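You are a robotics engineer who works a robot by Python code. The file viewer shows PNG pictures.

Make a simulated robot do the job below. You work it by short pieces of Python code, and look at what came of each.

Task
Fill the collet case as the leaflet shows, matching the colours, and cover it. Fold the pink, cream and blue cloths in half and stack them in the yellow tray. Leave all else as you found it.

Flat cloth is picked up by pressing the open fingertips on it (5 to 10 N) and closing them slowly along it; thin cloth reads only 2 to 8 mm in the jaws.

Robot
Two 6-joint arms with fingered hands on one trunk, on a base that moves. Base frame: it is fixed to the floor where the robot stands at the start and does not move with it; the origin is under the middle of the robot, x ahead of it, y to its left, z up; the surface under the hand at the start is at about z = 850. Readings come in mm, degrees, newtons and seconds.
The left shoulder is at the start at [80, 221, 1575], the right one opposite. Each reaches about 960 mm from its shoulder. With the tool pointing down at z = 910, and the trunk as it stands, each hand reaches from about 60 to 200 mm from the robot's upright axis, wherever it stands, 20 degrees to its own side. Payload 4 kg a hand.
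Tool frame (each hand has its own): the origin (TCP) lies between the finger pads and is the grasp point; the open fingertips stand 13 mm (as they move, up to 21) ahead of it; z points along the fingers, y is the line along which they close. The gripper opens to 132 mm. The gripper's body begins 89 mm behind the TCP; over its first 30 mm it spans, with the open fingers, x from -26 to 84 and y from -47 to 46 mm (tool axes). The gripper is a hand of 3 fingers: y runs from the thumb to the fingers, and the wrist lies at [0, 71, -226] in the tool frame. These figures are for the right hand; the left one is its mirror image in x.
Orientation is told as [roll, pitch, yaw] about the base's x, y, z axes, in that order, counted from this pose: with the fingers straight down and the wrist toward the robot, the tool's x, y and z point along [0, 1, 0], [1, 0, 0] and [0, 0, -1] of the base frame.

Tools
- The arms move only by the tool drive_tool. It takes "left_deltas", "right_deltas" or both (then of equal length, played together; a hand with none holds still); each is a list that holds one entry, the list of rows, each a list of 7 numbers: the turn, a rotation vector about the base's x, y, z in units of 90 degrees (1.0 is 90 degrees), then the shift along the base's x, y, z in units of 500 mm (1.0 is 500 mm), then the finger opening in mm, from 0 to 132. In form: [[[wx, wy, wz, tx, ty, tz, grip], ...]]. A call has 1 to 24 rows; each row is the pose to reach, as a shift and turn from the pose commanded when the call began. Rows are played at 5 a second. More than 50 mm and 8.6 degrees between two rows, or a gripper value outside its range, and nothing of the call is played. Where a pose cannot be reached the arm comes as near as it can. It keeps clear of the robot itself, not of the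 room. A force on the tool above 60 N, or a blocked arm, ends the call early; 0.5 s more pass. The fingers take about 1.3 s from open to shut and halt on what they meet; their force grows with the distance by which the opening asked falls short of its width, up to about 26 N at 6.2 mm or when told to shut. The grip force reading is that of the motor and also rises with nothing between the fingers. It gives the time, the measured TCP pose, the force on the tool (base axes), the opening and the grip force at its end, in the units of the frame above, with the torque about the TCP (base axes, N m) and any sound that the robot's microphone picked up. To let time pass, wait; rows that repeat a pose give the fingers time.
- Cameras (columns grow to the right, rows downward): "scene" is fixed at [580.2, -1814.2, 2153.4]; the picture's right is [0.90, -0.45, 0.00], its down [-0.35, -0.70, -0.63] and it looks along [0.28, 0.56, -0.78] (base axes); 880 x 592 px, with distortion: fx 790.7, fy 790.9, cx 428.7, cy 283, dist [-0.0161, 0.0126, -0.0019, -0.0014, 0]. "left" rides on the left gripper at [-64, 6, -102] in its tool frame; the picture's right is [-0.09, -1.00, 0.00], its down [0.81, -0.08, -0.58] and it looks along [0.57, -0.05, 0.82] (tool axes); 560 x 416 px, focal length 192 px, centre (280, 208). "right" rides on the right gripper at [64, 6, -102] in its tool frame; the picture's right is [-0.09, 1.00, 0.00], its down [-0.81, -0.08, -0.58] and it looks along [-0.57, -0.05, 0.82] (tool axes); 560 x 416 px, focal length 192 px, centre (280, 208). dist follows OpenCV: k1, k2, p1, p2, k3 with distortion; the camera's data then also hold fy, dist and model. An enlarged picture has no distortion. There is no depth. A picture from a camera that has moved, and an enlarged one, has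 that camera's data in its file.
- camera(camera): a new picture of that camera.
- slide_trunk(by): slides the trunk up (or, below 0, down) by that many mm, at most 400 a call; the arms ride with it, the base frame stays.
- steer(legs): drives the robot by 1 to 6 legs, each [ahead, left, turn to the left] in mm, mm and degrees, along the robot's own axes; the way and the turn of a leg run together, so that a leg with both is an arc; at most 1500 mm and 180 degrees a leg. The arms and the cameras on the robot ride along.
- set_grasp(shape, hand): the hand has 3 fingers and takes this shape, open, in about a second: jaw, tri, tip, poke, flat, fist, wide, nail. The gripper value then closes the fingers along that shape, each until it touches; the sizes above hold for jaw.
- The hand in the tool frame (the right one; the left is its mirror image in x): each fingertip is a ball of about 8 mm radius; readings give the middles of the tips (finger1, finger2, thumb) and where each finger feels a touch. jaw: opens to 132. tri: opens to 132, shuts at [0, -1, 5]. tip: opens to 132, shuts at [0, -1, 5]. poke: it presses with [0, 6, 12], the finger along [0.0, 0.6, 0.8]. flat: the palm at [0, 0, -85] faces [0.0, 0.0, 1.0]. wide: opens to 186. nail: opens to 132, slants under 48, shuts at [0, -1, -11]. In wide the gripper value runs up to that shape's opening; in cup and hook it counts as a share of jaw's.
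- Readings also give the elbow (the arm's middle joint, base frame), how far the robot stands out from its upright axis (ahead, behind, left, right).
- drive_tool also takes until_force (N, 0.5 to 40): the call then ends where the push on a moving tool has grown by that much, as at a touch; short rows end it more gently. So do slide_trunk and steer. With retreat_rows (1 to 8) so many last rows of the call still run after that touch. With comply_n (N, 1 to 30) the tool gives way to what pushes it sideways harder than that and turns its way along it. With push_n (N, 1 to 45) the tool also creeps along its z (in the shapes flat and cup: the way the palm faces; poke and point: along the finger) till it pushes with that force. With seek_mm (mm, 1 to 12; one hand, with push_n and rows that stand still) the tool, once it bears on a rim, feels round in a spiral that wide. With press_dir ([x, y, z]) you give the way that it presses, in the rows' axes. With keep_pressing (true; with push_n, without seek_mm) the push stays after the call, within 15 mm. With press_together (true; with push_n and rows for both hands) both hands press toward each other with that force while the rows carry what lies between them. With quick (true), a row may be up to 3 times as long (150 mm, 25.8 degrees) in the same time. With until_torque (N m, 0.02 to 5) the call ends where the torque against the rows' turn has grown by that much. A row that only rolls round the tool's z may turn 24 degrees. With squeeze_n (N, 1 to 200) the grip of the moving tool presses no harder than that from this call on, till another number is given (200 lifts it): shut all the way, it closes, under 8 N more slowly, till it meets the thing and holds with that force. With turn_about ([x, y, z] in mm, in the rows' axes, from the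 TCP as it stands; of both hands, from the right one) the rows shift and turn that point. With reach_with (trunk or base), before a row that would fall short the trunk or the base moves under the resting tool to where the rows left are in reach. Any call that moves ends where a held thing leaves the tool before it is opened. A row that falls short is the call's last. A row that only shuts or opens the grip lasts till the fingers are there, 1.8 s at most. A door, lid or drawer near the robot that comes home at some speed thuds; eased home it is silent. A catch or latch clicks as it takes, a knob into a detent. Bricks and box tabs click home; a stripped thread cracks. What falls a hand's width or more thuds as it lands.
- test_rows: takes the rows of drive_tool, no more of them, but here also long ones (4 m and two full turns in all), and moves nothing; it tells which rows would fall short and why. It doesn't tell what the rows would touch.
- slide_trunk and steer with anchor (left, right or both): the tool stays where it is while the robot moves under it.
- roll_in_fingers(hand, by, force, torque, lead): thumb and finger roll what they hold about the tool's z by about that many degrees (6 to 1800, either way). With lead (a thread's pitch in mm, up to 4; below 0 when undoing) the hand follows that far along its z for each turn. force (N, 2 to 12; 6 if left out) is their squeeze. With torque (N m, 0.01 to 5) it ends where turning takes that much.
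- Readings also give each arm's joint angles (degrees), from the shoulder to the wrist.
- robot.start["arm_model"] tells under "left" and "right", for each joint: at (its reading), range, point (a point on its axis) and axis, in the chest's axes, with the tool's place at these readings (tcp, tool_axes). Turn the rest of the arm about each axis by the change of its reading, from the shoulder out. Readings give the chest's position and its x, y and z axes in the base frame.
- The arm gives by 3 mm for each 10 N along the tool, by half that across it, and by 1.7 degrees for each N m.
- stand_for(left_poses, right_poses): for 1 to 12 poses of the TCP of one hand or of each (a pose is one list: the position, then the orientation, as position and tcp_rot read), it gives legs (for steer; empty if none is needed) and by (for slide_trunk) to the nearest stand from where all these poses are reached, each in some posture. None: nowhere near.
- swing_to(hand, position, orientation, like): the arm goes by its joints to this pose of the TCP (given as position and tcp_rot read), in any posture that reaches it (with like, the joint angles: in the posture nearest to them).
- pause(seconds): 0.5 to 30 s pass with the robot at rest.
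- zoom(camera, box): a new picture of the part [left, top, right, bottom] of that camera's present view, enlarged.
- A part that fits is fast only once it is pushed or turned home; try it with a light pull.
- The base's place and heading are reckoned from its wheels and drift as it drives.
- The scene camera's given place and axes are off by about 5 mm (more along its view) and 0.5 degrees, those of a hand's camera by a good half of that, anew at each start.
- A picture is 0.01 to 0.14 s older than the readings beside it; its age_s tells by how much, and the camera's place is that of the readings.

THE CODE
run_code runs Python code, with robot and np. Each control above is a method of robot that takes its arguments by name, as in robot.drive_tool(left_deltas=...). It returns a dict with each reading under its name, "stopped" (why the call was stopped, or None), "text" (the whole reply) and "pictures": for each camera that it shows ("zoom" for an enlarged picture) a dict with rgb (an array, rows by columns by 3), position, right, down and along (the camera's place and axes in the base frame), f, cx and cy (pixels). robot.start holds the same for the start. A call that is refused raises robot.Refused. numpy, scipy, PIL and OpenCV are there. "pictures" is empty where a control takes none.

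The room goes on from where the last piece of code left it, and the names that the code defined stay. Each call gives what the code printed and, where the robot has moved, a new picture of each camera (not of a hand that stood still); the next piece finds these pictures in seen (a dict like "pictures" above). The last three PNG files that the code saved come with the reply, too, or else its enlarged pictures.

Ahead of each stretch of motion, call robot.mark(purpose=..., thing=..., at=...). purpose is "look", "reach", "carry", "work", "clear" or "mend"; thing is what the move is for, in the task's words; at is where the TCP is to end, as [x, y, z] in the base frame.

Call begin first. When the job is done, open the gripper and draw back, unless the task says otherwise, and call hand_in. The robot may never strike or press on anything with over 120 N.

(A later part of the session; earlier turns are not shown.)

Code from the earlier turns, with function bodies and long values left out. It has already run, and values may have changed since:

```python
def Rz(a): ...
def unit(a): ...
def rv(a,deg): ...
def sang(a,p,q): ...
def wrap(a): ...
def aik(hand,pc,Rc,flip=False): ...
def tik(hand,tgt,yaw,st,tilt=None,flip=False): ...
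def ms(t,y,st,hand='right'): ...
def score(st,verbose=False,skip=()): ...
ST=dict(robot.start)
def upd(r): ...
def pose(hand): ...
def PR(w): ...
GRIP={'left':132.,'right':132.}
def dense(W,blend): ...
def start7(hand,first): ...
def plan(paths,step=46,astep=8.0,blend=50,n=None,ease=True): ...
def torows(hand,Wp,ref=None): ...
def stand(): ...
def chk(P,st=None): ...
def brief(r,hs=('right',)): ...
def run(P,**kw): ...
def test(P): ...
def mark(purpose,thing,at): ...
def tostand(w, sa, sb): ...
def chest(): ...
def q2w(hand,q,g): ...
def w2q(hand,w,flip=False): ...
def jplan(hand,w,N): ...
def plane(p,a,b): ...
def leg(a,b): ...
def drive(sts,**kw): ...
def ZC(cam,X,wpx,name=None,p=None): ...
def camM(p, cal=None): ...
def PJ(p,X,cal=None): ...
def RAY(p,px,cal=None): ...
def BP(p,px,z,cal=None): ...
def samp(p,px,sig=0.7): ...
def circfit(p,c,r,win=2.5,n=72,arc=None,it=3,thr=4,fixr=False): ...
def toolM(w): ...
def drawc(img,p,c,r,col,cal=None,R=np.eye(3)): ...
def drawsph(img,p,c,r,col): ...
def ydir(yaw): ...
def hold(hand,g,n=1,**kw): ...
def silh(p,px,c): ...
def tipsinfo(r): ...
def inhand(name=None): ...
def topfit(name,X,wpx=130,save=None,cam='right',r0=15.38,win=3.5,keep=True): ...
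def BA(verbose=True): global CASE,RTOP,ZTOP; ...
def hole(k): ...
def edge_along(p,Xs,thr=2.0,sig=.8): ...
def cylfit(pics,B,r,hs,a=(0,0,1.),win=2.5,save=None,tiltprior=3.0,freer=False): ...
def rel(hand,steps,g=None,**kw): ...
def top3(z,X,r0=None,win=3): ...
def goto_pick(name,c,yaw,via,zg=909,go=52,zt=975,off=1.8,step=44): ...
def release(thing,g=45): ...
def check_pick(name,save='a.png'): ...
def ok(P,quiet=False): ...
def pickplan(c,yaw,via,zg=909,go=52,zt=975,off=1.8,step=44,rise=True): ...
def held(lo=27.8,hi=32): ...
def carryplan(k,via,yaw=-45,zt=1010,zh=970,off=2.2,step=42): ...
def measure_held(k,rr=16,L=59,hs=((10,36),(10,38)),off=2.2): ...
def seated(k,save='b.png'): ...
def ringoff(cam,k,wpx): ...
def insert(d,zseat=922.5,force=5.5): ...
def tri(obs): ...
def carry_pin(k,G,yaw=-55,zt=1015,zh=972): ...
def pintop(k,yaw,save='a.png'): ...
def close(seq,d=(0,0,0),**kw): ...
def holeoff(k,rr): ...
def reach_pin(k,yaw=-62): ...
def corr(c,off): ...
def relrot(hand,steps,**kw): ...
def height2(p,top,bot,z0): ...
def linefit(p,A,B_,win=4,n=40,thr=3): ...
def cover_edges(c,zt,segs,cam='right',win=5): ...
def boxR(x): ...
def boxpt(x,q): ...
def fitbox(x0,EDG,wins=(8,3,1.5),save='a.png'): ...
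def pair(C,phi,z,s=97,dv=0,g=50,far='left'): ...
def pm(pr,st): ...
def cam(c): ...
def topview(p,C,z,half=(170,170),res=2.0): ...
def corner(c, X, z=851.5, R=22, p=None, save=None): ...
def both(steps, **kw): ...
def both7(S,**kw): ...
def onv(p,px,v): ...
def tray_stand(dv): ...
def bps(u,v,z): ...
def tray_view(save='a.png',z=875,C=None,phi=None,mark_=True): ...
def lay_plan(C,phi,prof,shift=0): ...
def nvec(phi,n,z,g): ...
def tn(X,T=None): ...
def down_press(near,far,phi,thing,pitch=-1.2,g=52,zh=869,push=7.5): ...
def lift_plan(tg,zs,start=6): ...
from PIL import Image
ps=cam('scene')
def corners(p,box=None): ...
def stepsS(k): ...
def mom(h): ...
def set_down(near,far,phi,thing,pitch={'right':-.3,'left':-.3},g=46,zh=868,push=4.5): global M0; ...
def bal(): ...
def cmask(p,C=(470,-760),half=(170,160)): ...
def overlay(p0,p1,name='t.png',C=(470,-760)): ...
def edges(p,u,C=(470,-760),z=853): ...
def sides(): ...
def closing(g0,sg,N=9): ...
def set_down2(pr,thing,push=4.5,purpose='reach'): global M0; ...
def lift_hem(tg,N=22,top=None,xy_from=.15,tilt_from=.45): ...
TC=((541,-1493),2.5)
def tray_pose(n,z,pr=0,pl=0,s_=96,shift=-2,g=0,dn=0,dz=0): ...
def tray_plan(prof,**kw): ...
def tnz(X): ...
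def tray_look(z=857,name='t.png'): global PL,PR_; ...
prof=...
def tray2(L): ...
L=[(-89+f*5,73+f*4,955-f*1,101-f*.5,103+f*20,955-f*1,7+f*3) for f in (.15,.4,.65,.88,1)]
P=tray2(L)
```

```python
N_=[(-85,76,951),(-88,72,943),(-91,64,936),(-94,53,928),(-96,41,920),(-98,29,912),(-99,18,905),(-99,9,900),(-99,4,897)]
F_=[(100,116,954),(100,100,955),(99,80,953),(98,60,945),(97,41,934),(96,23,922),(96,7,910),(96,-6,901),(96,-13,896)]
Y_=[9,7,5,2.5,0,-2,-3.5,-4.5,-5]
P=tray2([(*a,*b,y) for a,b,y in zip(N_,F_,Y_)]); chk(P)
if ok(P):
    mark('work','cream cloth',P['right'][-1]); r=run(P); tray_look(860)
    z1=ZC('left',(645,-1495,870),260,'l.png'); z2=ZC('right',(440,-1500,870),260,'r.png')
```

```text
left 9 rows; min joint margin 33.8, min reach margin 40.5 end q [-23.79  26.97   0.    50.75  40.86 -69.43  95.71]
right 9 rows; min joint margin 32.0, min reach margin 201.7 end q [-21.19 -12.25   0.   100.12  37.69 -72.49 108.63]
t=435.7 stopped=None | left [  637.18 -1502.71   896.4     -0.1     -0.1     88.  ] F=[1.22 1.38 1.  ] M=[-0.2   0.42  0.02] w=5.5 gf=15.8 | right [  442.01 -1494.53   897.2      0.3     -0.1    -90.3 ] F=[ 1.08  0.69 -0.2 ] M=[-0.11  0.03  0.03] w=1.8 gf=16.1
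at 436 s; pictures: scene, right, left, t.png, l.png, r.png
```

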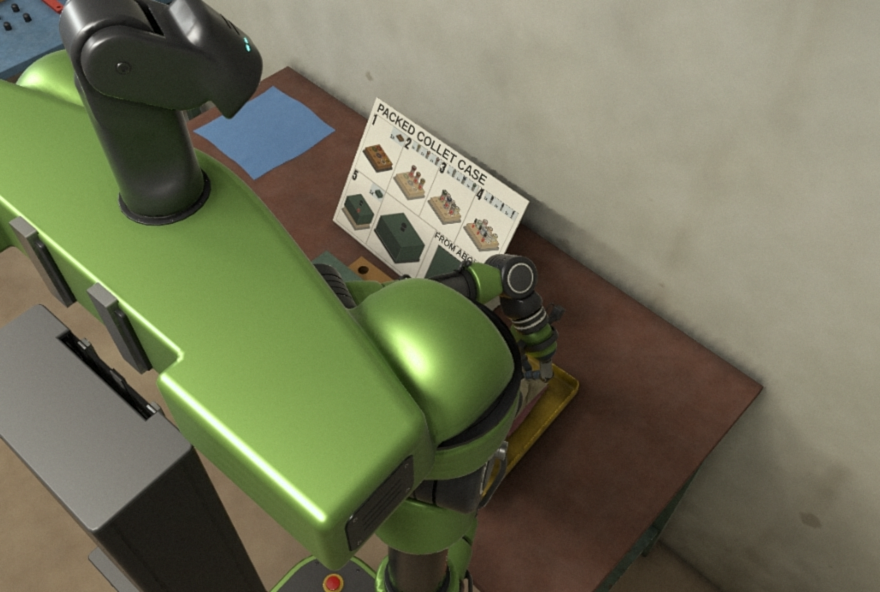

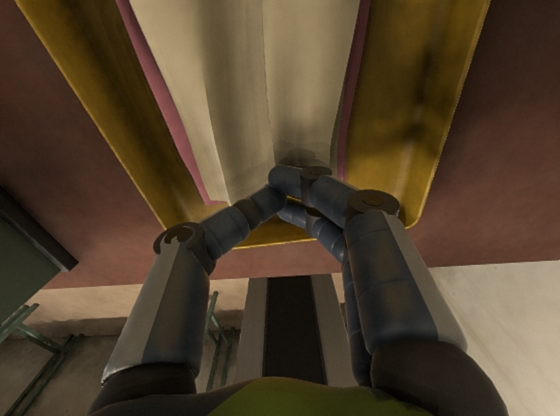

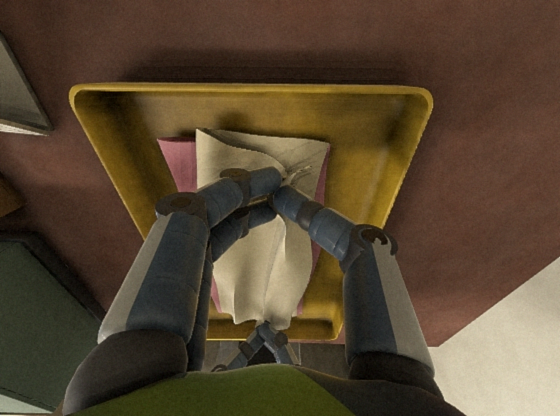

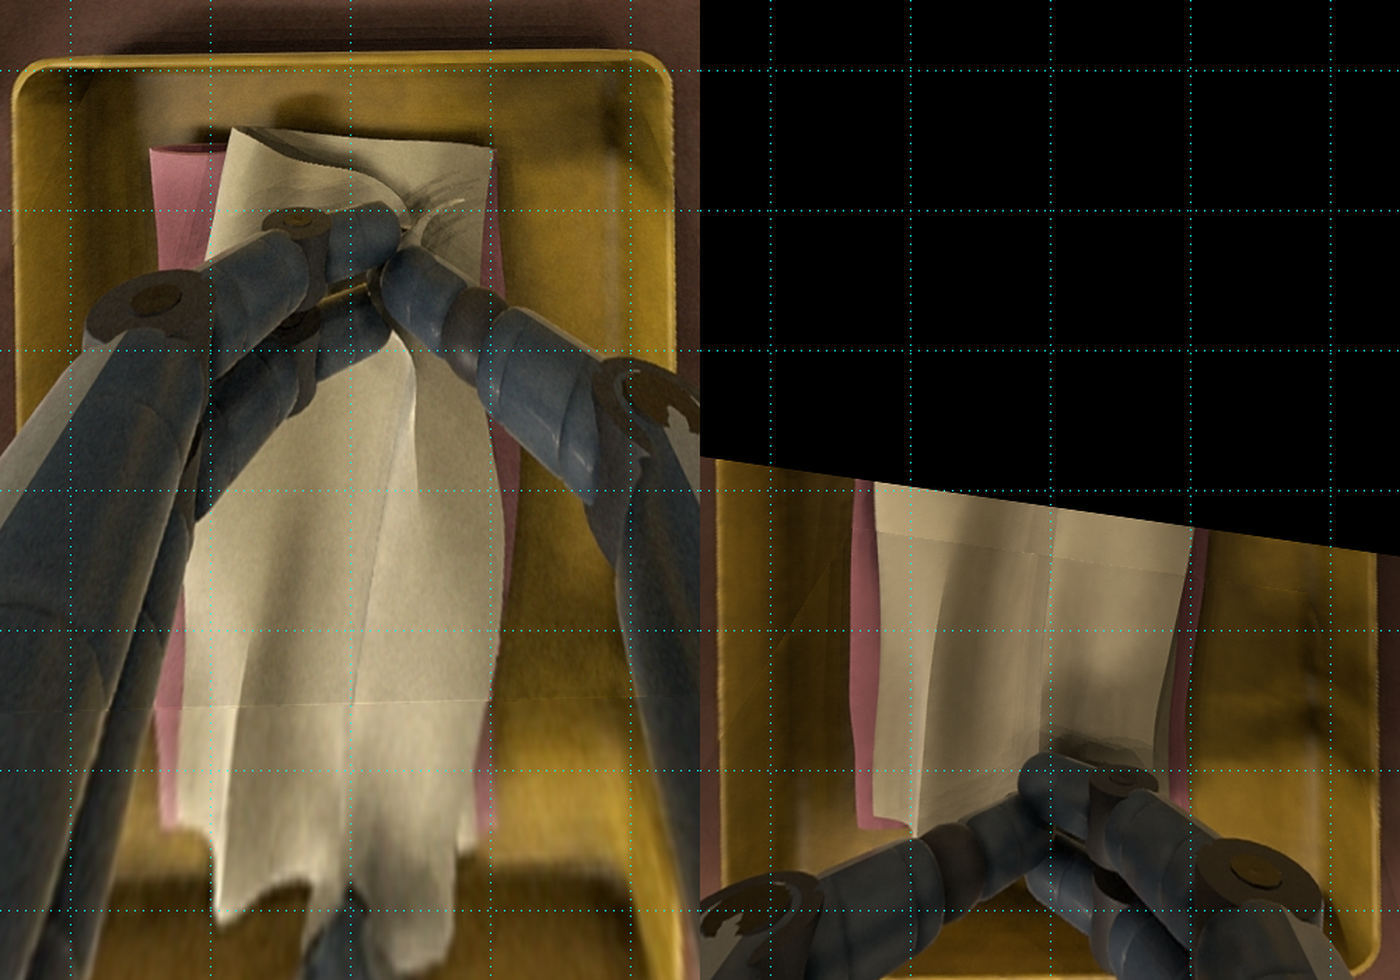

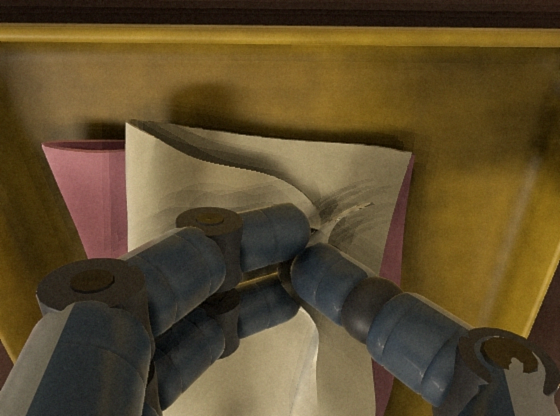

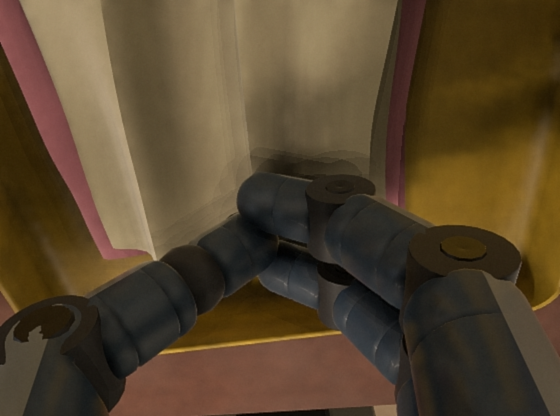

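```python
def T2X(t,n,z): C,phi=TC; return np.array([C[0],C[1],z])+t*ydir(phi)+n*ydir(phi+90)
z1=ZC('left',T2X(118,10,868),130,'l.png'); z2=ZC('right',T2X(-110,30,865),200,'r.png')
s=ZC('scene',T2X(100,-10,870)+[19,15,0],70,'s.png')
print(tnz(RAY(z1,(280,208))[0]))
```

```text
[[ 162.   -15.4 1000.5]]
at 436 s; pictures: l.png, r.png, s.png
```

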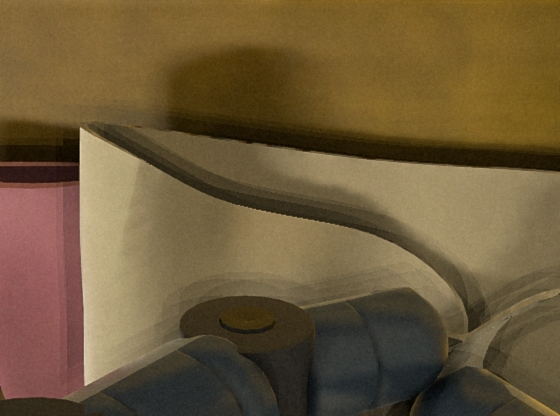

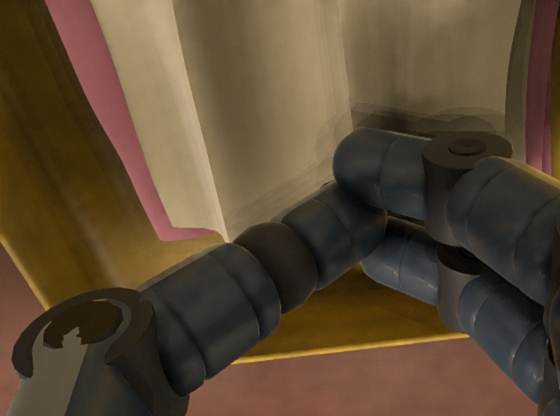

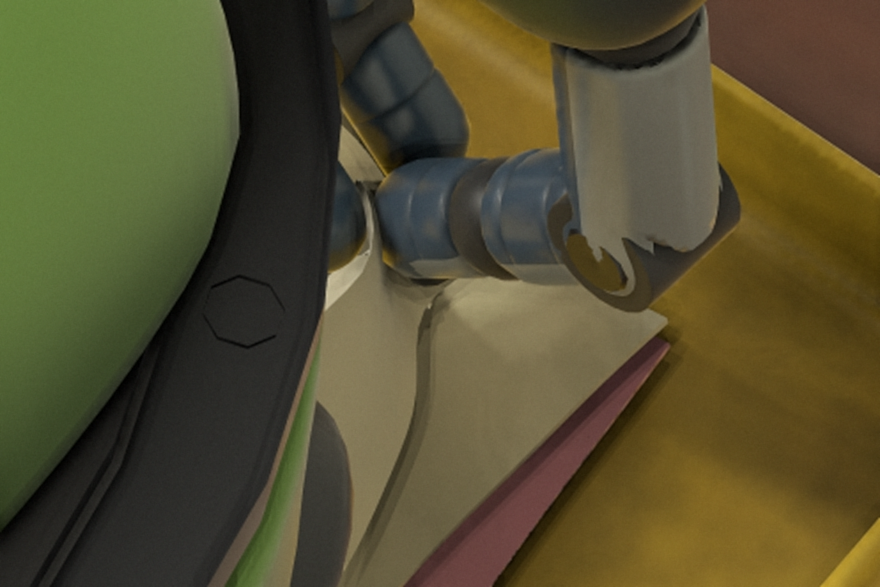

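```python
L=[(-99,4,893,96,-15,891,-5),(-99,5,887,96,-17,885,-5),(-99,6,881,96,-18,880,-5),(-99,7,876,96,-18,876,-5),(-99,7,874,96,-18,874,-5)]
P=tray2(L); r=run(P); tray_look(861)
z1=ZC('left',T2X(110,-15,865),200,'l.png'); z2=ZC('right',T2X(-105,-10,865),260,'r.png')
```

```text
t=437.3 stopped=None | left [  637.71 -1506.07   873.8      0.      -0.1     87.5 ] F=[0.64 0.94 3.1 ] M=[-0.1   0.44  0.01] w=5.5 gf=15.5 | right [  441.89 -1490.26   874.5     -0.1      0.2    -90.8 ] F=[1.4 1.  2.4] M=[-0.12 -0.07  0.02] w=1.8 gf=15.8
at 437 s; pictures: scene, right, left, t.png, l.png, r.png
```

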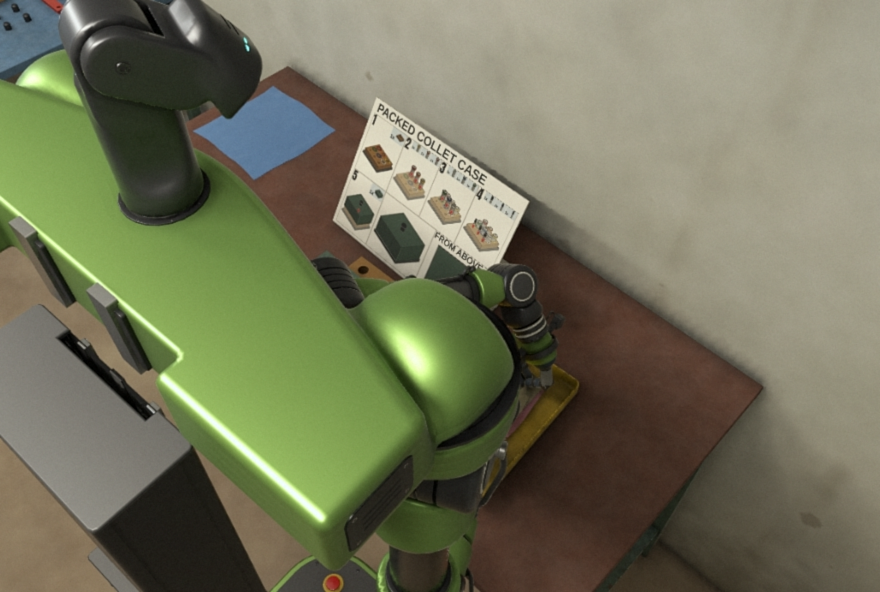

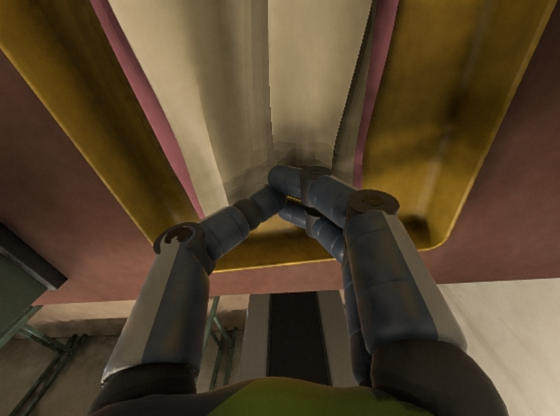

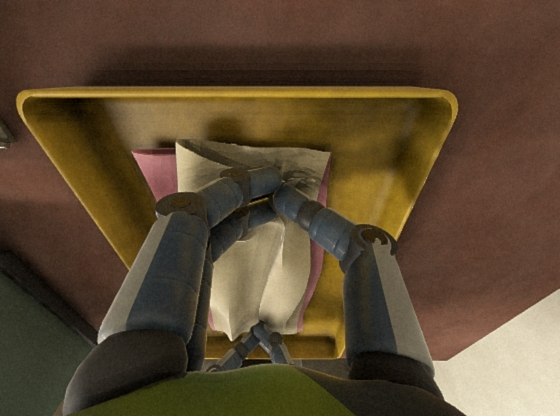

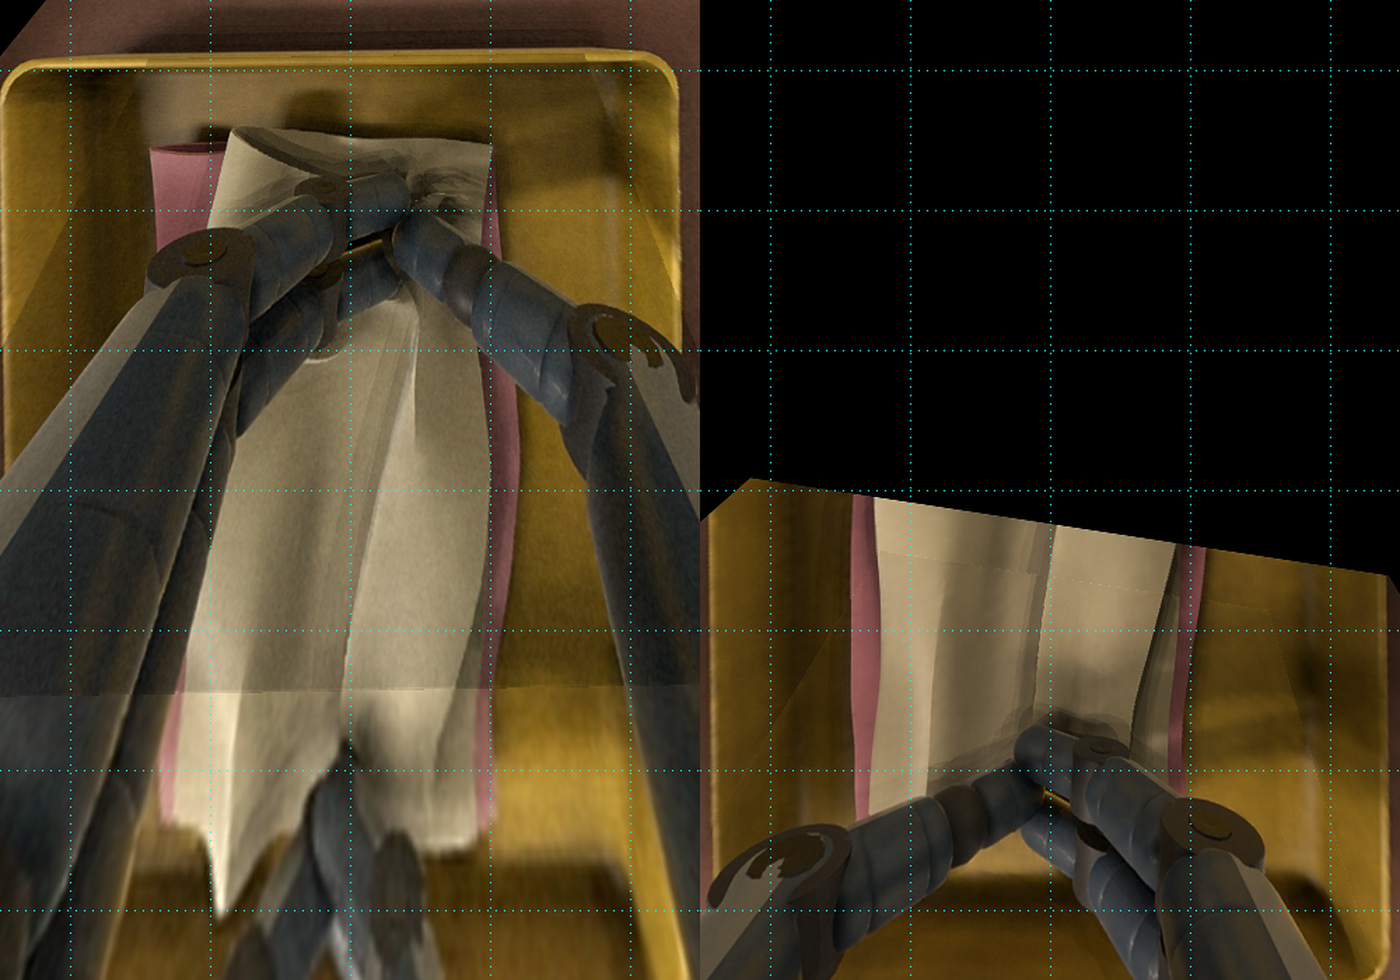

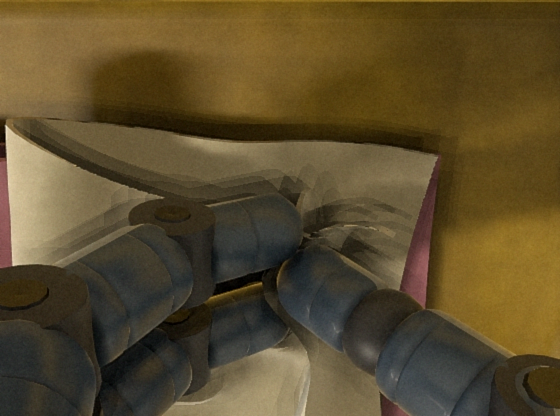

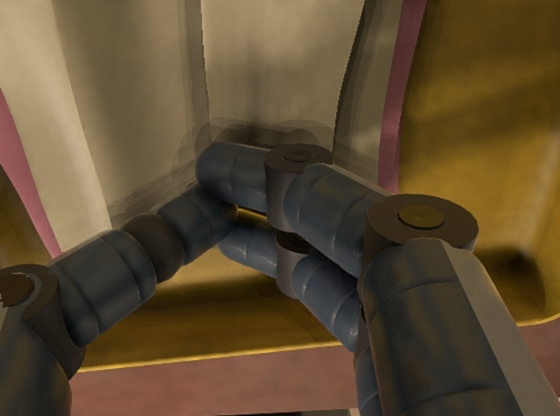

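```python
nv=ydir(TC[1]+90); tv=ydir(TC[1])
def wipe(g0,g1,dt,tilt=1.5,N=7):
    out=[]
    for i in range(1,N+1):
        f=i/N; g=g0+(g1-g0)*f; d=-nv*(g-g0)*.55+tv*dt*f
        out.append((d[0],d[1],2.0*f,tilt*min(1,i/2),0,0,g))
    return out
mark('clear','cream cloth',pose('right')[:3]+[0,-10,30])
r=both7({'right':wipe(2,24,0),'left':wipe(5,22,3)},push_n=3)
r=both7({'right':[(0,0,5,0,0,0,24),(0,0,16,-1,0,0,24),(0,0,30,-1.5,0,0,24),(0,0,36,-1.5,0,0,24)],'left':[(0,0,5,0,0,0,22),(0,0,16,-1,0,0,22),(0,0,30,-1.5,0,0,22),(0,0,36,-1.5,0,0,22)]})
tray_look(862)
z1=ZC('left',T2X(110,0,865),200,'l.png'); z2=ZC('right',T2X(-105,0,865),260,'r.png')
```

```text
t=439.4 stopped=None | right [  442.29 -1501.39   872.1     -0.1      1.7    -90.8 ] F=[0.16 2.91 3.5 ] M=[-0.21  0.05  0.  ] w=26.0 gf=0.0 | left [  641.45 -1515.5    873.5      0.4     -1.6     87.6 ] F=[1.72 1.63 1.2 ] M=[-0.26  0.35  0.04] w=21.0 gf=6.6
right [[12.4, 20.0, 4.9], [-12.5, 19.6, 4.5], [0.0, -21.2, 3.5]] None None
left [[-12.3, 16.1, 5.1], [12.1, 16.9, 5.4], [0.6, -19.1, 3.5]] None None
t=440.7 stopped=stopped in row 4 (left hand): the held thing left the tool; the commanded pose is now the measured one | right [  442.82 -1502.32   889.4     -0.3      0.5    -90.8 ] F=[-0.38  0.45 -0.3 ] M=[-0.06 -0.08  0.  ] w=24.5 gf=0.1 | left [  642.46 -1515.64   891.5      0.2     -0.6     87.6 ] F=[1.66 1.12 1.  ] M=[-0.17  0.34  0.03] w=21.0 gf=0.0
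right [[12.0, 20.4, 5.7], [-11.6, 20.6, 5.2], [0.0, -21.2, 3.5]] None None
left [[-11.7, 19.2, 4.4], [11.7, 19.5, 4.2], [0.3, -20.1, 3.8]] None None
['stopped in row 4 (left hand): the held thing left the tool; the commanded pose is now the measured one']
at 441 s; pictures: scene, right, left, t.png, l.png, r.png
```

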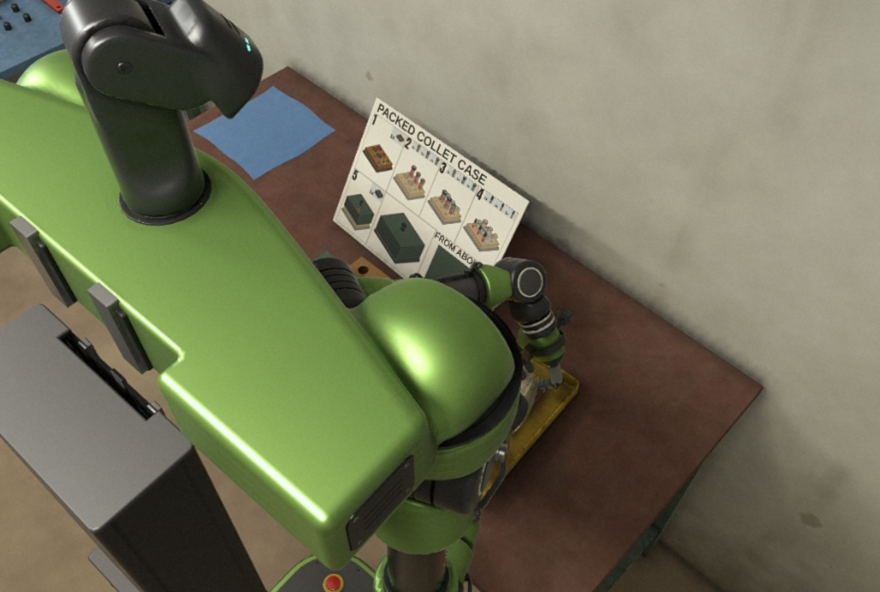

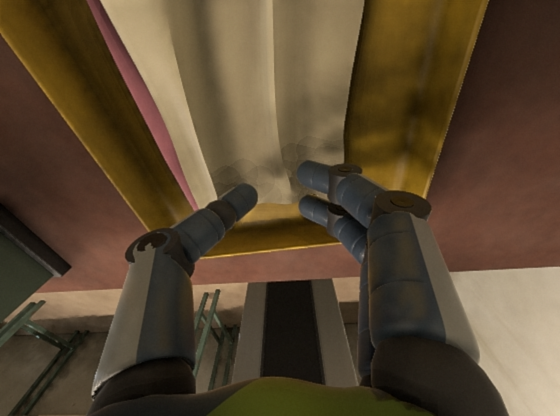

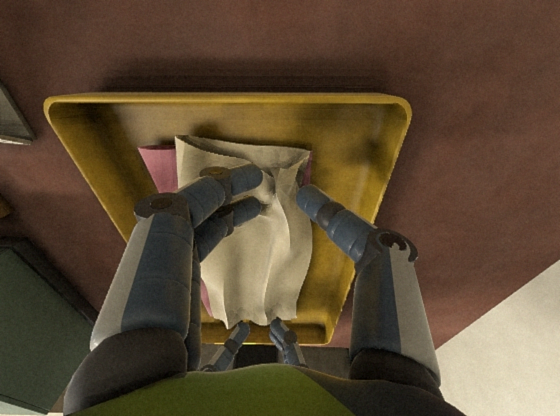

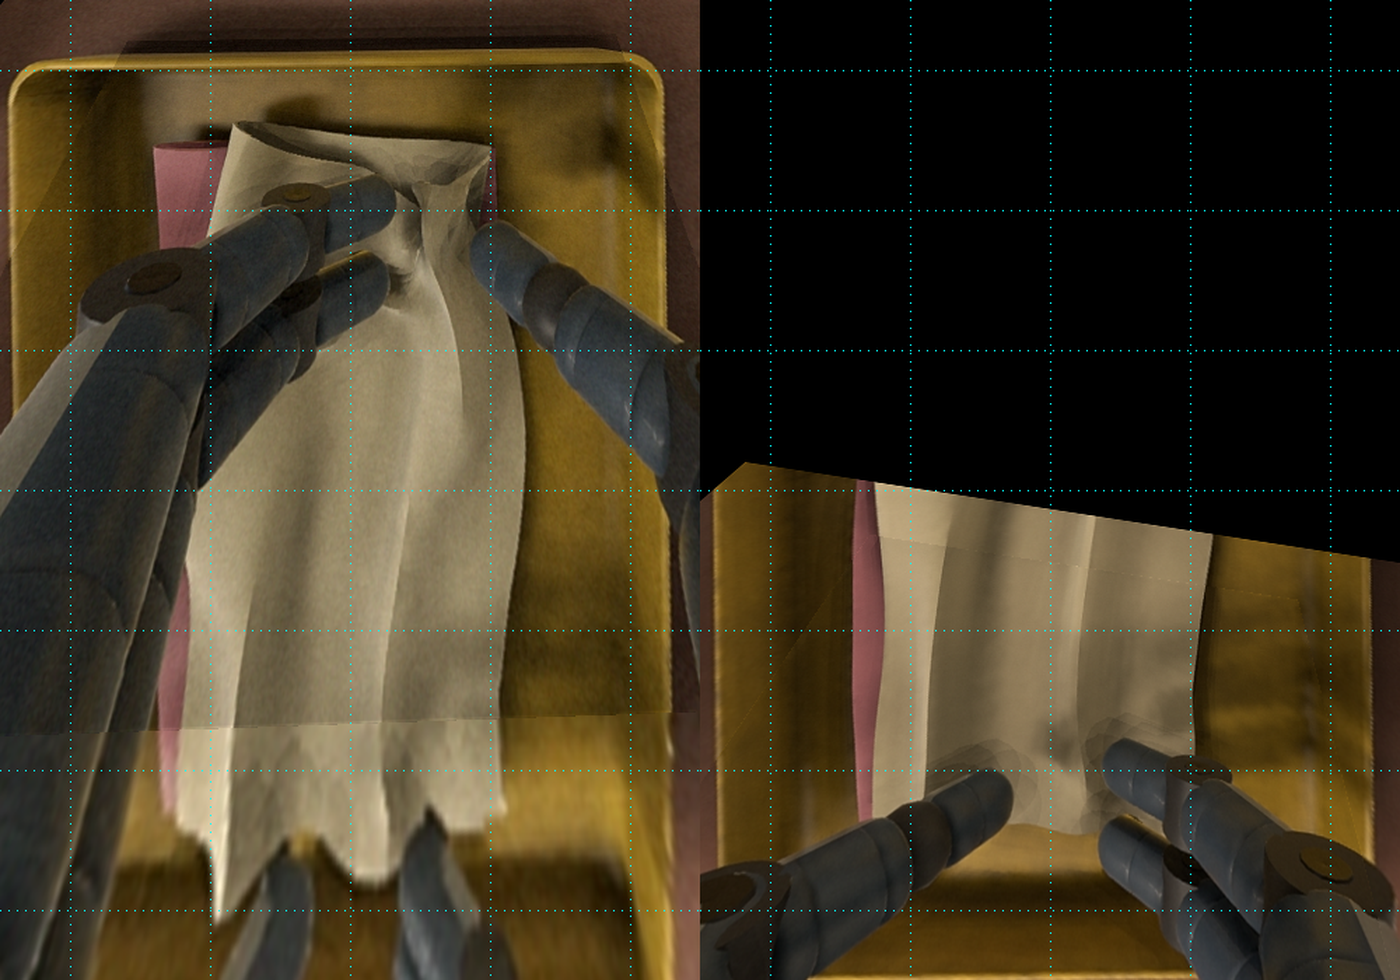

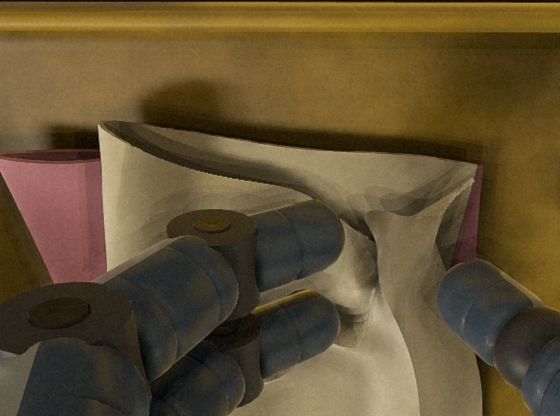

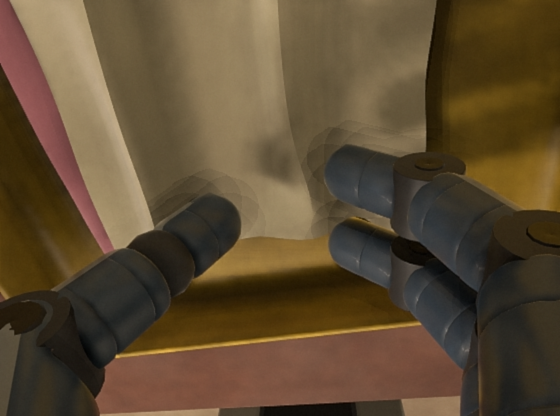

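```python
GRIP['right']=25; GRIP['left']=22
L=[(-98,-10,889,96,-26,890,-3),(-97,-16,884,95,-25,885,-2),(-97,-17,878,94,-24,879,-1),(-97,-17,875,94,-24,876,-1)]
P=tray2(L); P['right'][:,4]=.8; P['left'][:,4]=-1.2
mark('work','cream cloth',P['right'][-1]); r=run(P)
def spread(g0,g1,N=12,pre=3):
    out=[(0,0,0,0,0,0,g0)]*pre
    for i in range(1,N+1):
        g=g0+(g1-g0)*i/N; d=nv*(g-g0)*.5
        out.append((d[0],d[1],0,-.35*i/N,0,0,g))
    return out
r=both7({'right':spread(25,88),'left':spread(22,90)},push_n=3.5)
tray_look(862)
z1=ZC('left',T2X(110,10,865),260,'l.png'); z2=ZC('right',T2X(-105,10,865),300,'r.png')
```

```text
t=442.0 stopped=None | left [  634.96 -1513.16   876.2     -0.1     -1.1     91.3 ] F=[1.78 1.18 1.  ] M=[-0.16  0.36  0.04] w=21.3 gf=0.0 | right [  444.41 -1513.97   874.9      0.       1.     -86.6 ] F=[0.04 0.73 0.2 ] M=[-0.15  0.01  0.03] w=24.4 gf=0.0
t=445.7 stopped=None | right [  442.91 -1483.31   869.6     -0.1      0.7    -86.7 ] F=[-1.09 -1.    5.2 ] M=[-0.01  0.06 -0.02] w=87.4 gf=0.1 | left [  633.08 -1478.67   870.9     -0.1     -1.1     91.3 ] F=[2.03 0.68 1.4 ] M=[-0.06  0.38  0.04] w=93.5 gf=0.1
right [[12.1, 52.5, 5.5], [-11.9, 52.9, 4.7], [0.2, -52.4, 3.8]] None None
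left [[-12.0, 57.0, 5.1], [12.8, 56.1, 5.1], [0.1, -53.6, 4.0]] None None
at 446 s; pictures: scene, right, left, t.png, l.png, r.png
```

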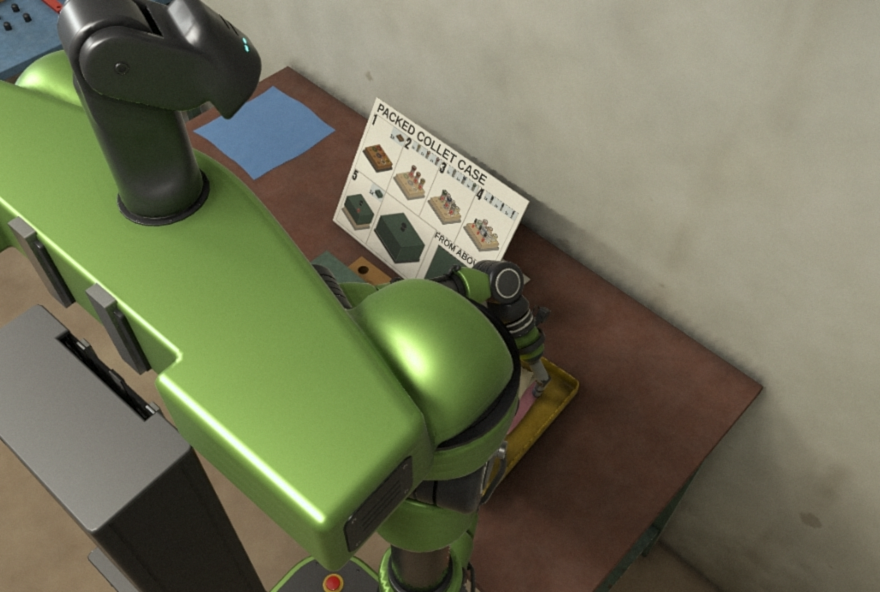

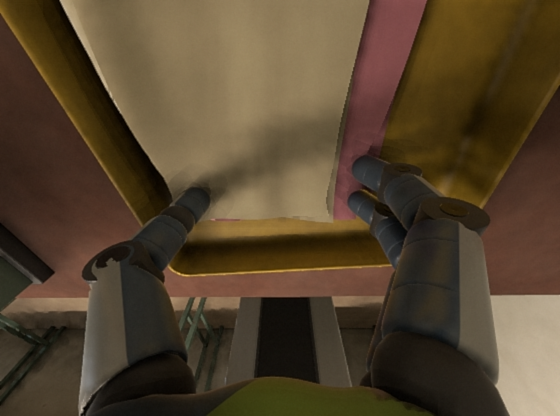

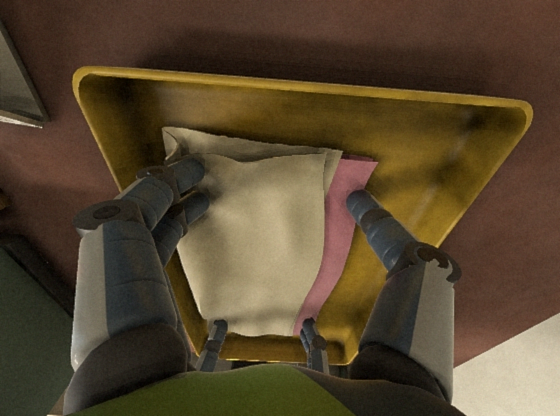

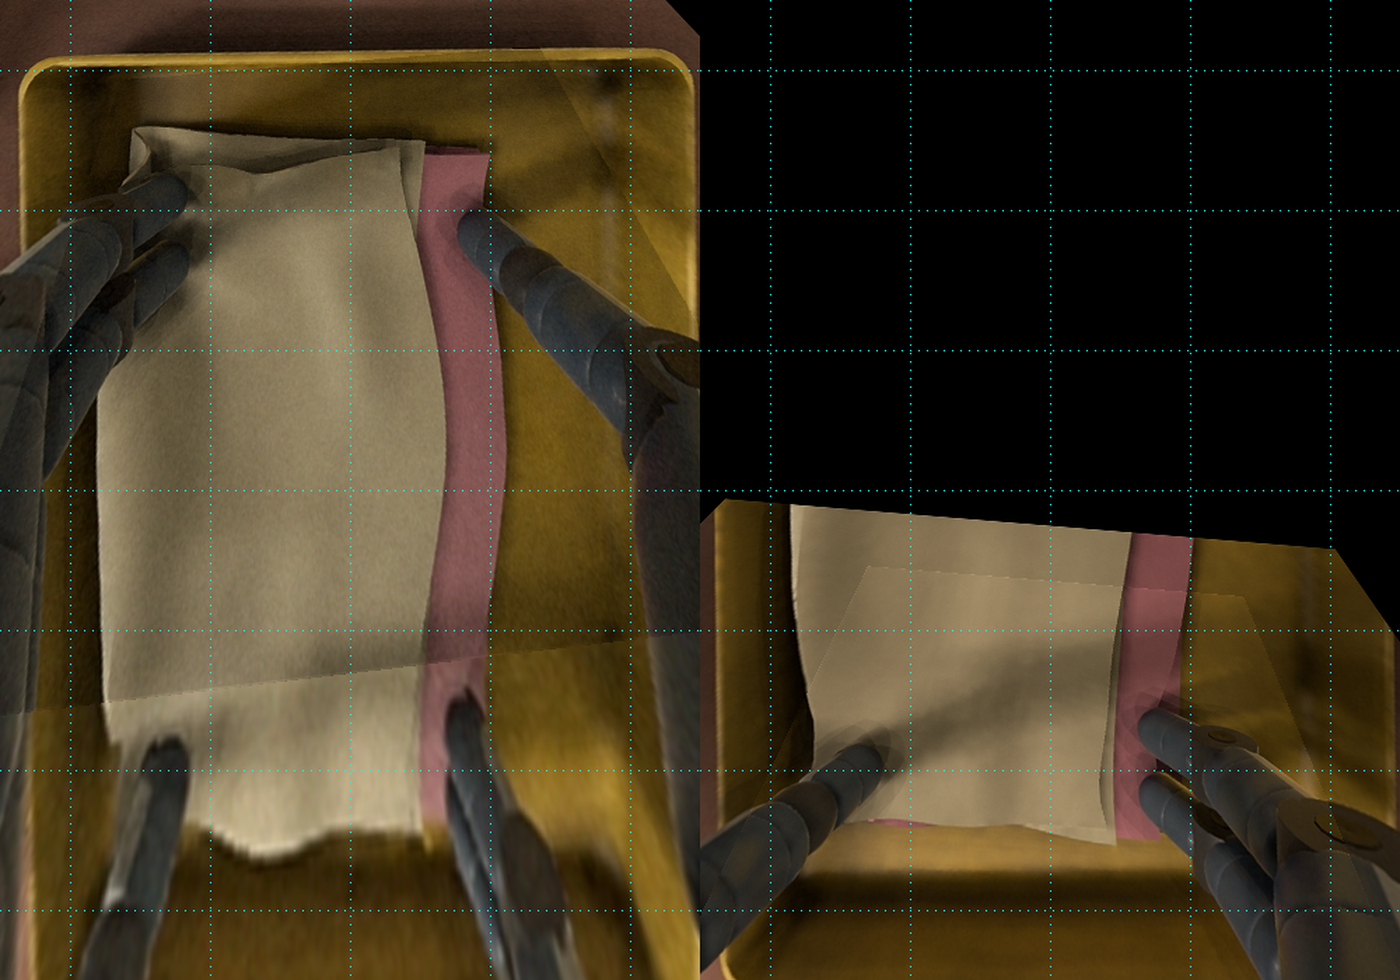

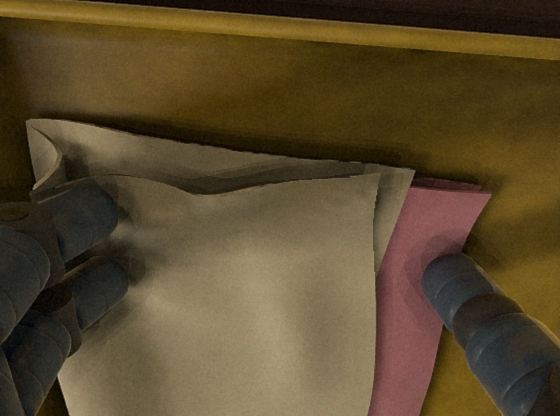

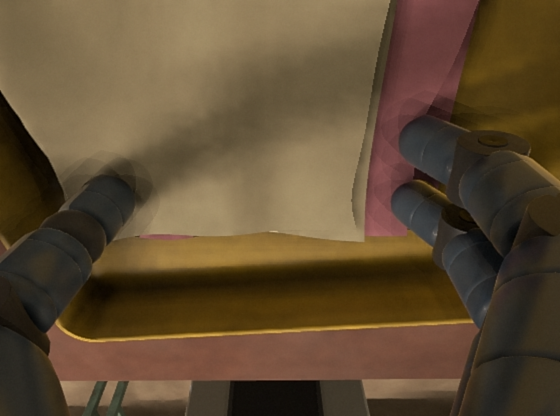

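```python
mark('clear','cream cloth',pose('right')[:3]+[0,0,150])
r=both([(0,0,4,GRIP['right']),(0,0,14,GRIP['right']),(0,0,32,84),(0,0,58,74),(0,0,88,62),(0,0,118,50),(0,0,140,40),(0,0,150,34)])
tray_look(862)
z1=ZC('left',T2X(90,20,865),200,'l.png'); z2=ZC('right',T2X(-80,20,865),240,'r.png')
```

```text
t=448.4 stopped=None | right [  442.73 -1482.61  1017.4      0.       0.7    -86.7 ] F=[-0.09  0.35 -1.2 ] M=[-0.03 -0.01  0.01] w=34.9 gf=0.1 | left [  633.78 -1478.17  1020.9     -0.1     -1.1     91.3 ] F=[1.97 1.12 1.2 ] M=[-0.17  0.39  0.02] w=34.9 gf=7.3
right [[11.1, 22.5, 3.7], [-11.9, 23.2, 4.2], [-0.2, -22.7, 1.9]] None None
left [[-12.8, 24.6, 4.2], [11.9, 24.1, 3.6], [0.0, -21.9, 2.5]] None None
at 448 s; pictures: scene, right, left, t.png, l.png, r.png
```

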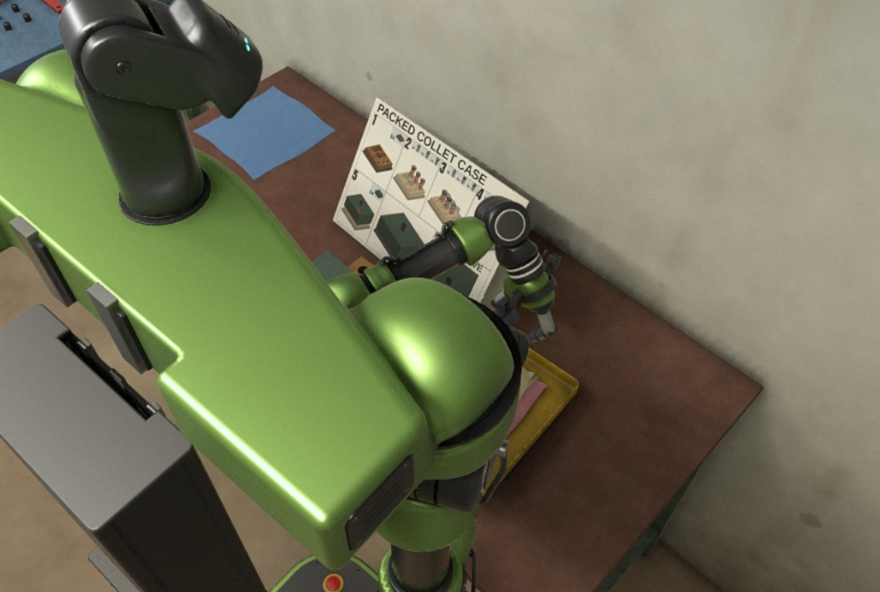

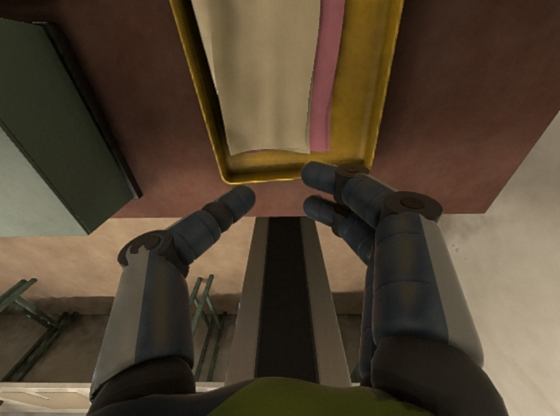

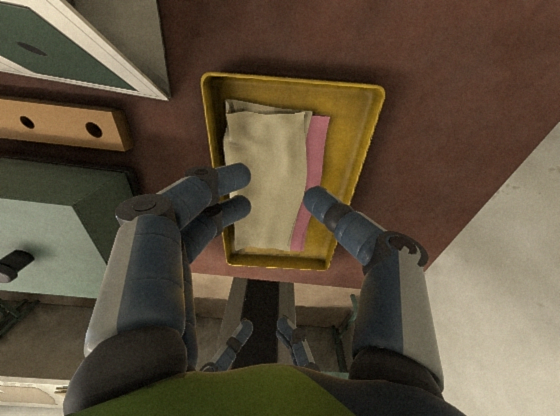

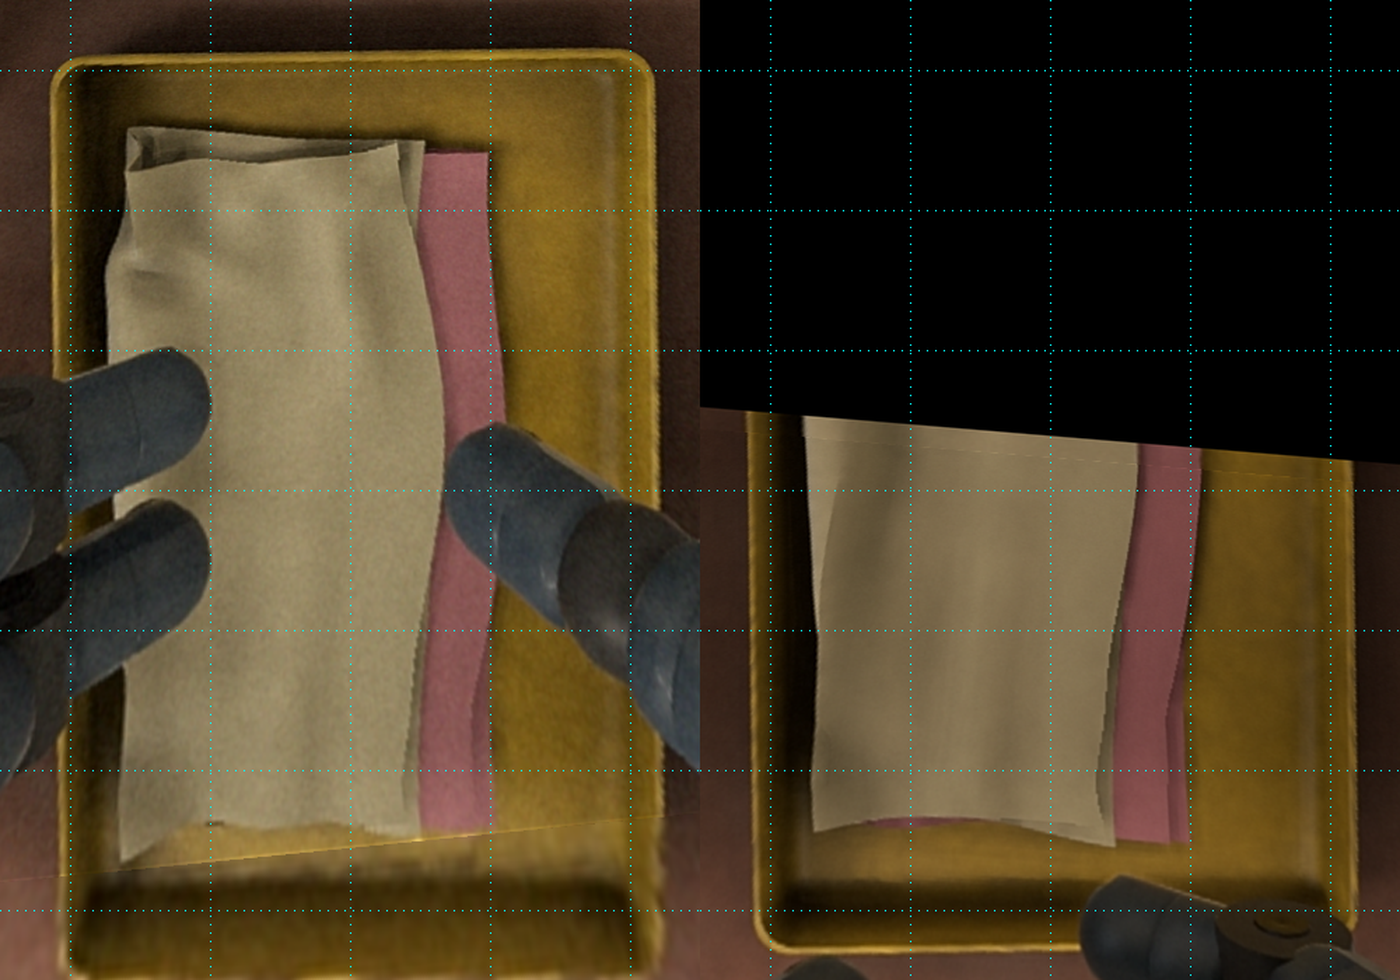

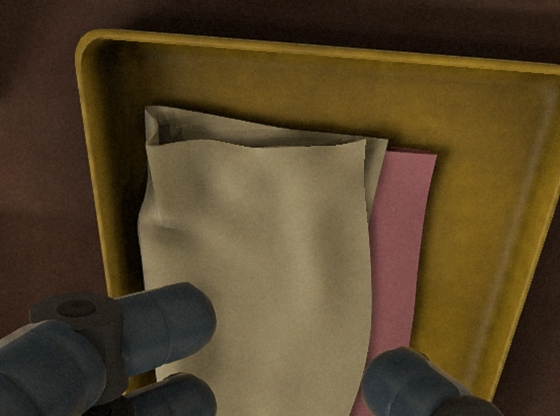

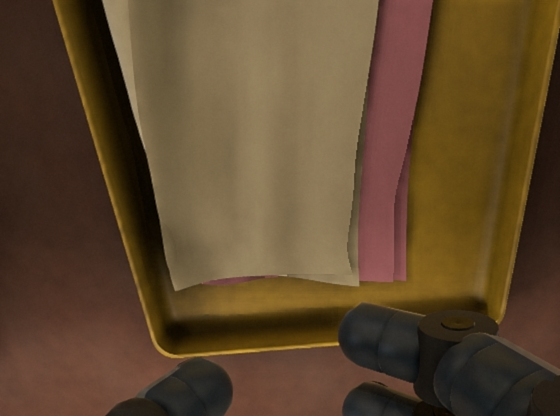

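```python
for st in [(230,-745,0,1546.4),(245,-745,0,1546.4),(230,-745,3,1546.4)]:
    print(st)
    P={'right':np.array([[662,-642,865,0,-1,-90,34],[662,-660,865,0,-1,-90,0]]),'left':np.array([[860,-642,865,0,0,90,34],[860,-660,865,0,0,90,0]])}
    chk(P,st)
print(ST['stands out'],ST['right_elbow'],ST['left_elbow'])
s=ZC('scene',(762,-545,853),190,'s.png')
```

```text
(230, -745, 0, 1546.4)
right 2 rows; min joint margin 52.9, min reach margin 91.3 end q [-34.13   8.3    0.    72.78  36.29 -62.12 112.23]
left 2 rows; min joint margin 21.1, min reach margin 3.3 end q [ -6.9   39.34   0.    23.1   44.65 -65.1   76.39]
(245, -745, 0, 1546.4)
right 2 rows; min joint margin 53.1, min reach margin 99.6 end q [-35.31   6.24   0.    75.37  35.8  -61.87 113.64]
left 2 rows; min joint margin 33.3, min reach margin 14.7 end q [ -7.09  32.73   0.    35.34  43.03 -69.05  80.77]
(230, -745, 3, 1546.4)
right 2 rows; min joint margin 52.7, min reach margin 99.4 end q [-31.5    6.31   0.    75.28  36.03 -62.32 112.9 ]
left 2 rows; min joint margin 10.3, min reach margin -6.1 end q [-10.16  45.1    0.    12.29  46.53 -61.42  72.53]
[640.0, 290.0, 310.0, 320.0] [692.0, -1567.0, 1171.0] [713.0, -1134.0, 1209.0]
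at 448 s; pictures: s.png
```

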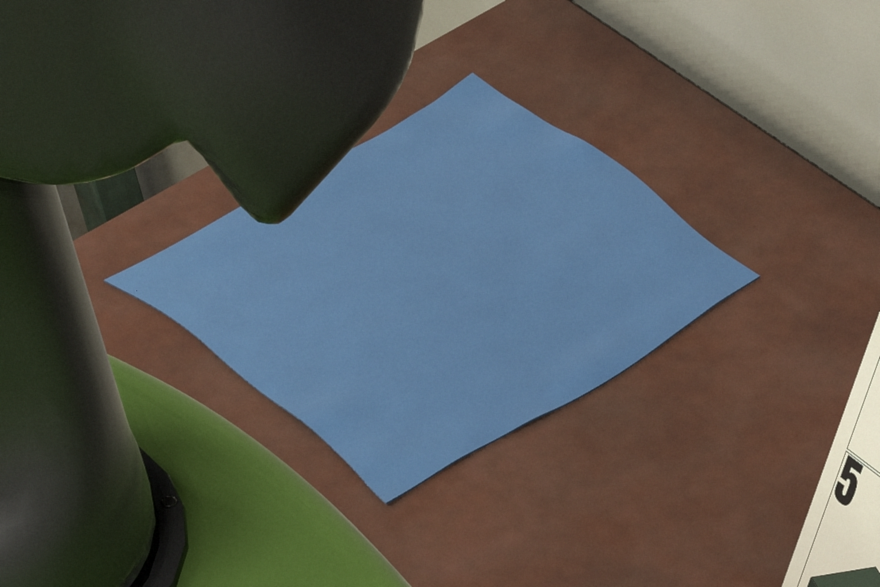

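```python
st=(15.5,-538.3,-3.4)
Image.fromarray(ps['rgb'][330:592,0:260]).resize((1040,1048),Image.LANCZOS).save('a.png')
def inrobot(X,st): return np.round((Rz(-st[2])@(np.atleast_2d(X)-[st[0],st[1],0]).T).T)
for z in (250,300,350):
    print(z,[inrobot(BP(ps,px,z),st)[0][:2] for px in [(192,440),(165,385),(120,350),(82,480),(36,512),(150,505)]])
```

```text
250 [array([ 220., -214.]), array([254., -15.]), array([217., 176.]), array([ -51., -124.]), array([-176., -127.]), array([  46., -301.])]
300 [array([ 215., -244.]), array([248., -51.]), array([212., 135.]), array([ -49., -157.]), array([-171., -159.]), array([  45., -329.])]
350 [array([ 210., -275.]), array([242., -87.]), array([207.,  94.]), array([ -47., -190.]), array([-165., -192.]), array([  45., -357.])]
at 448 s; pictures: a.png
```

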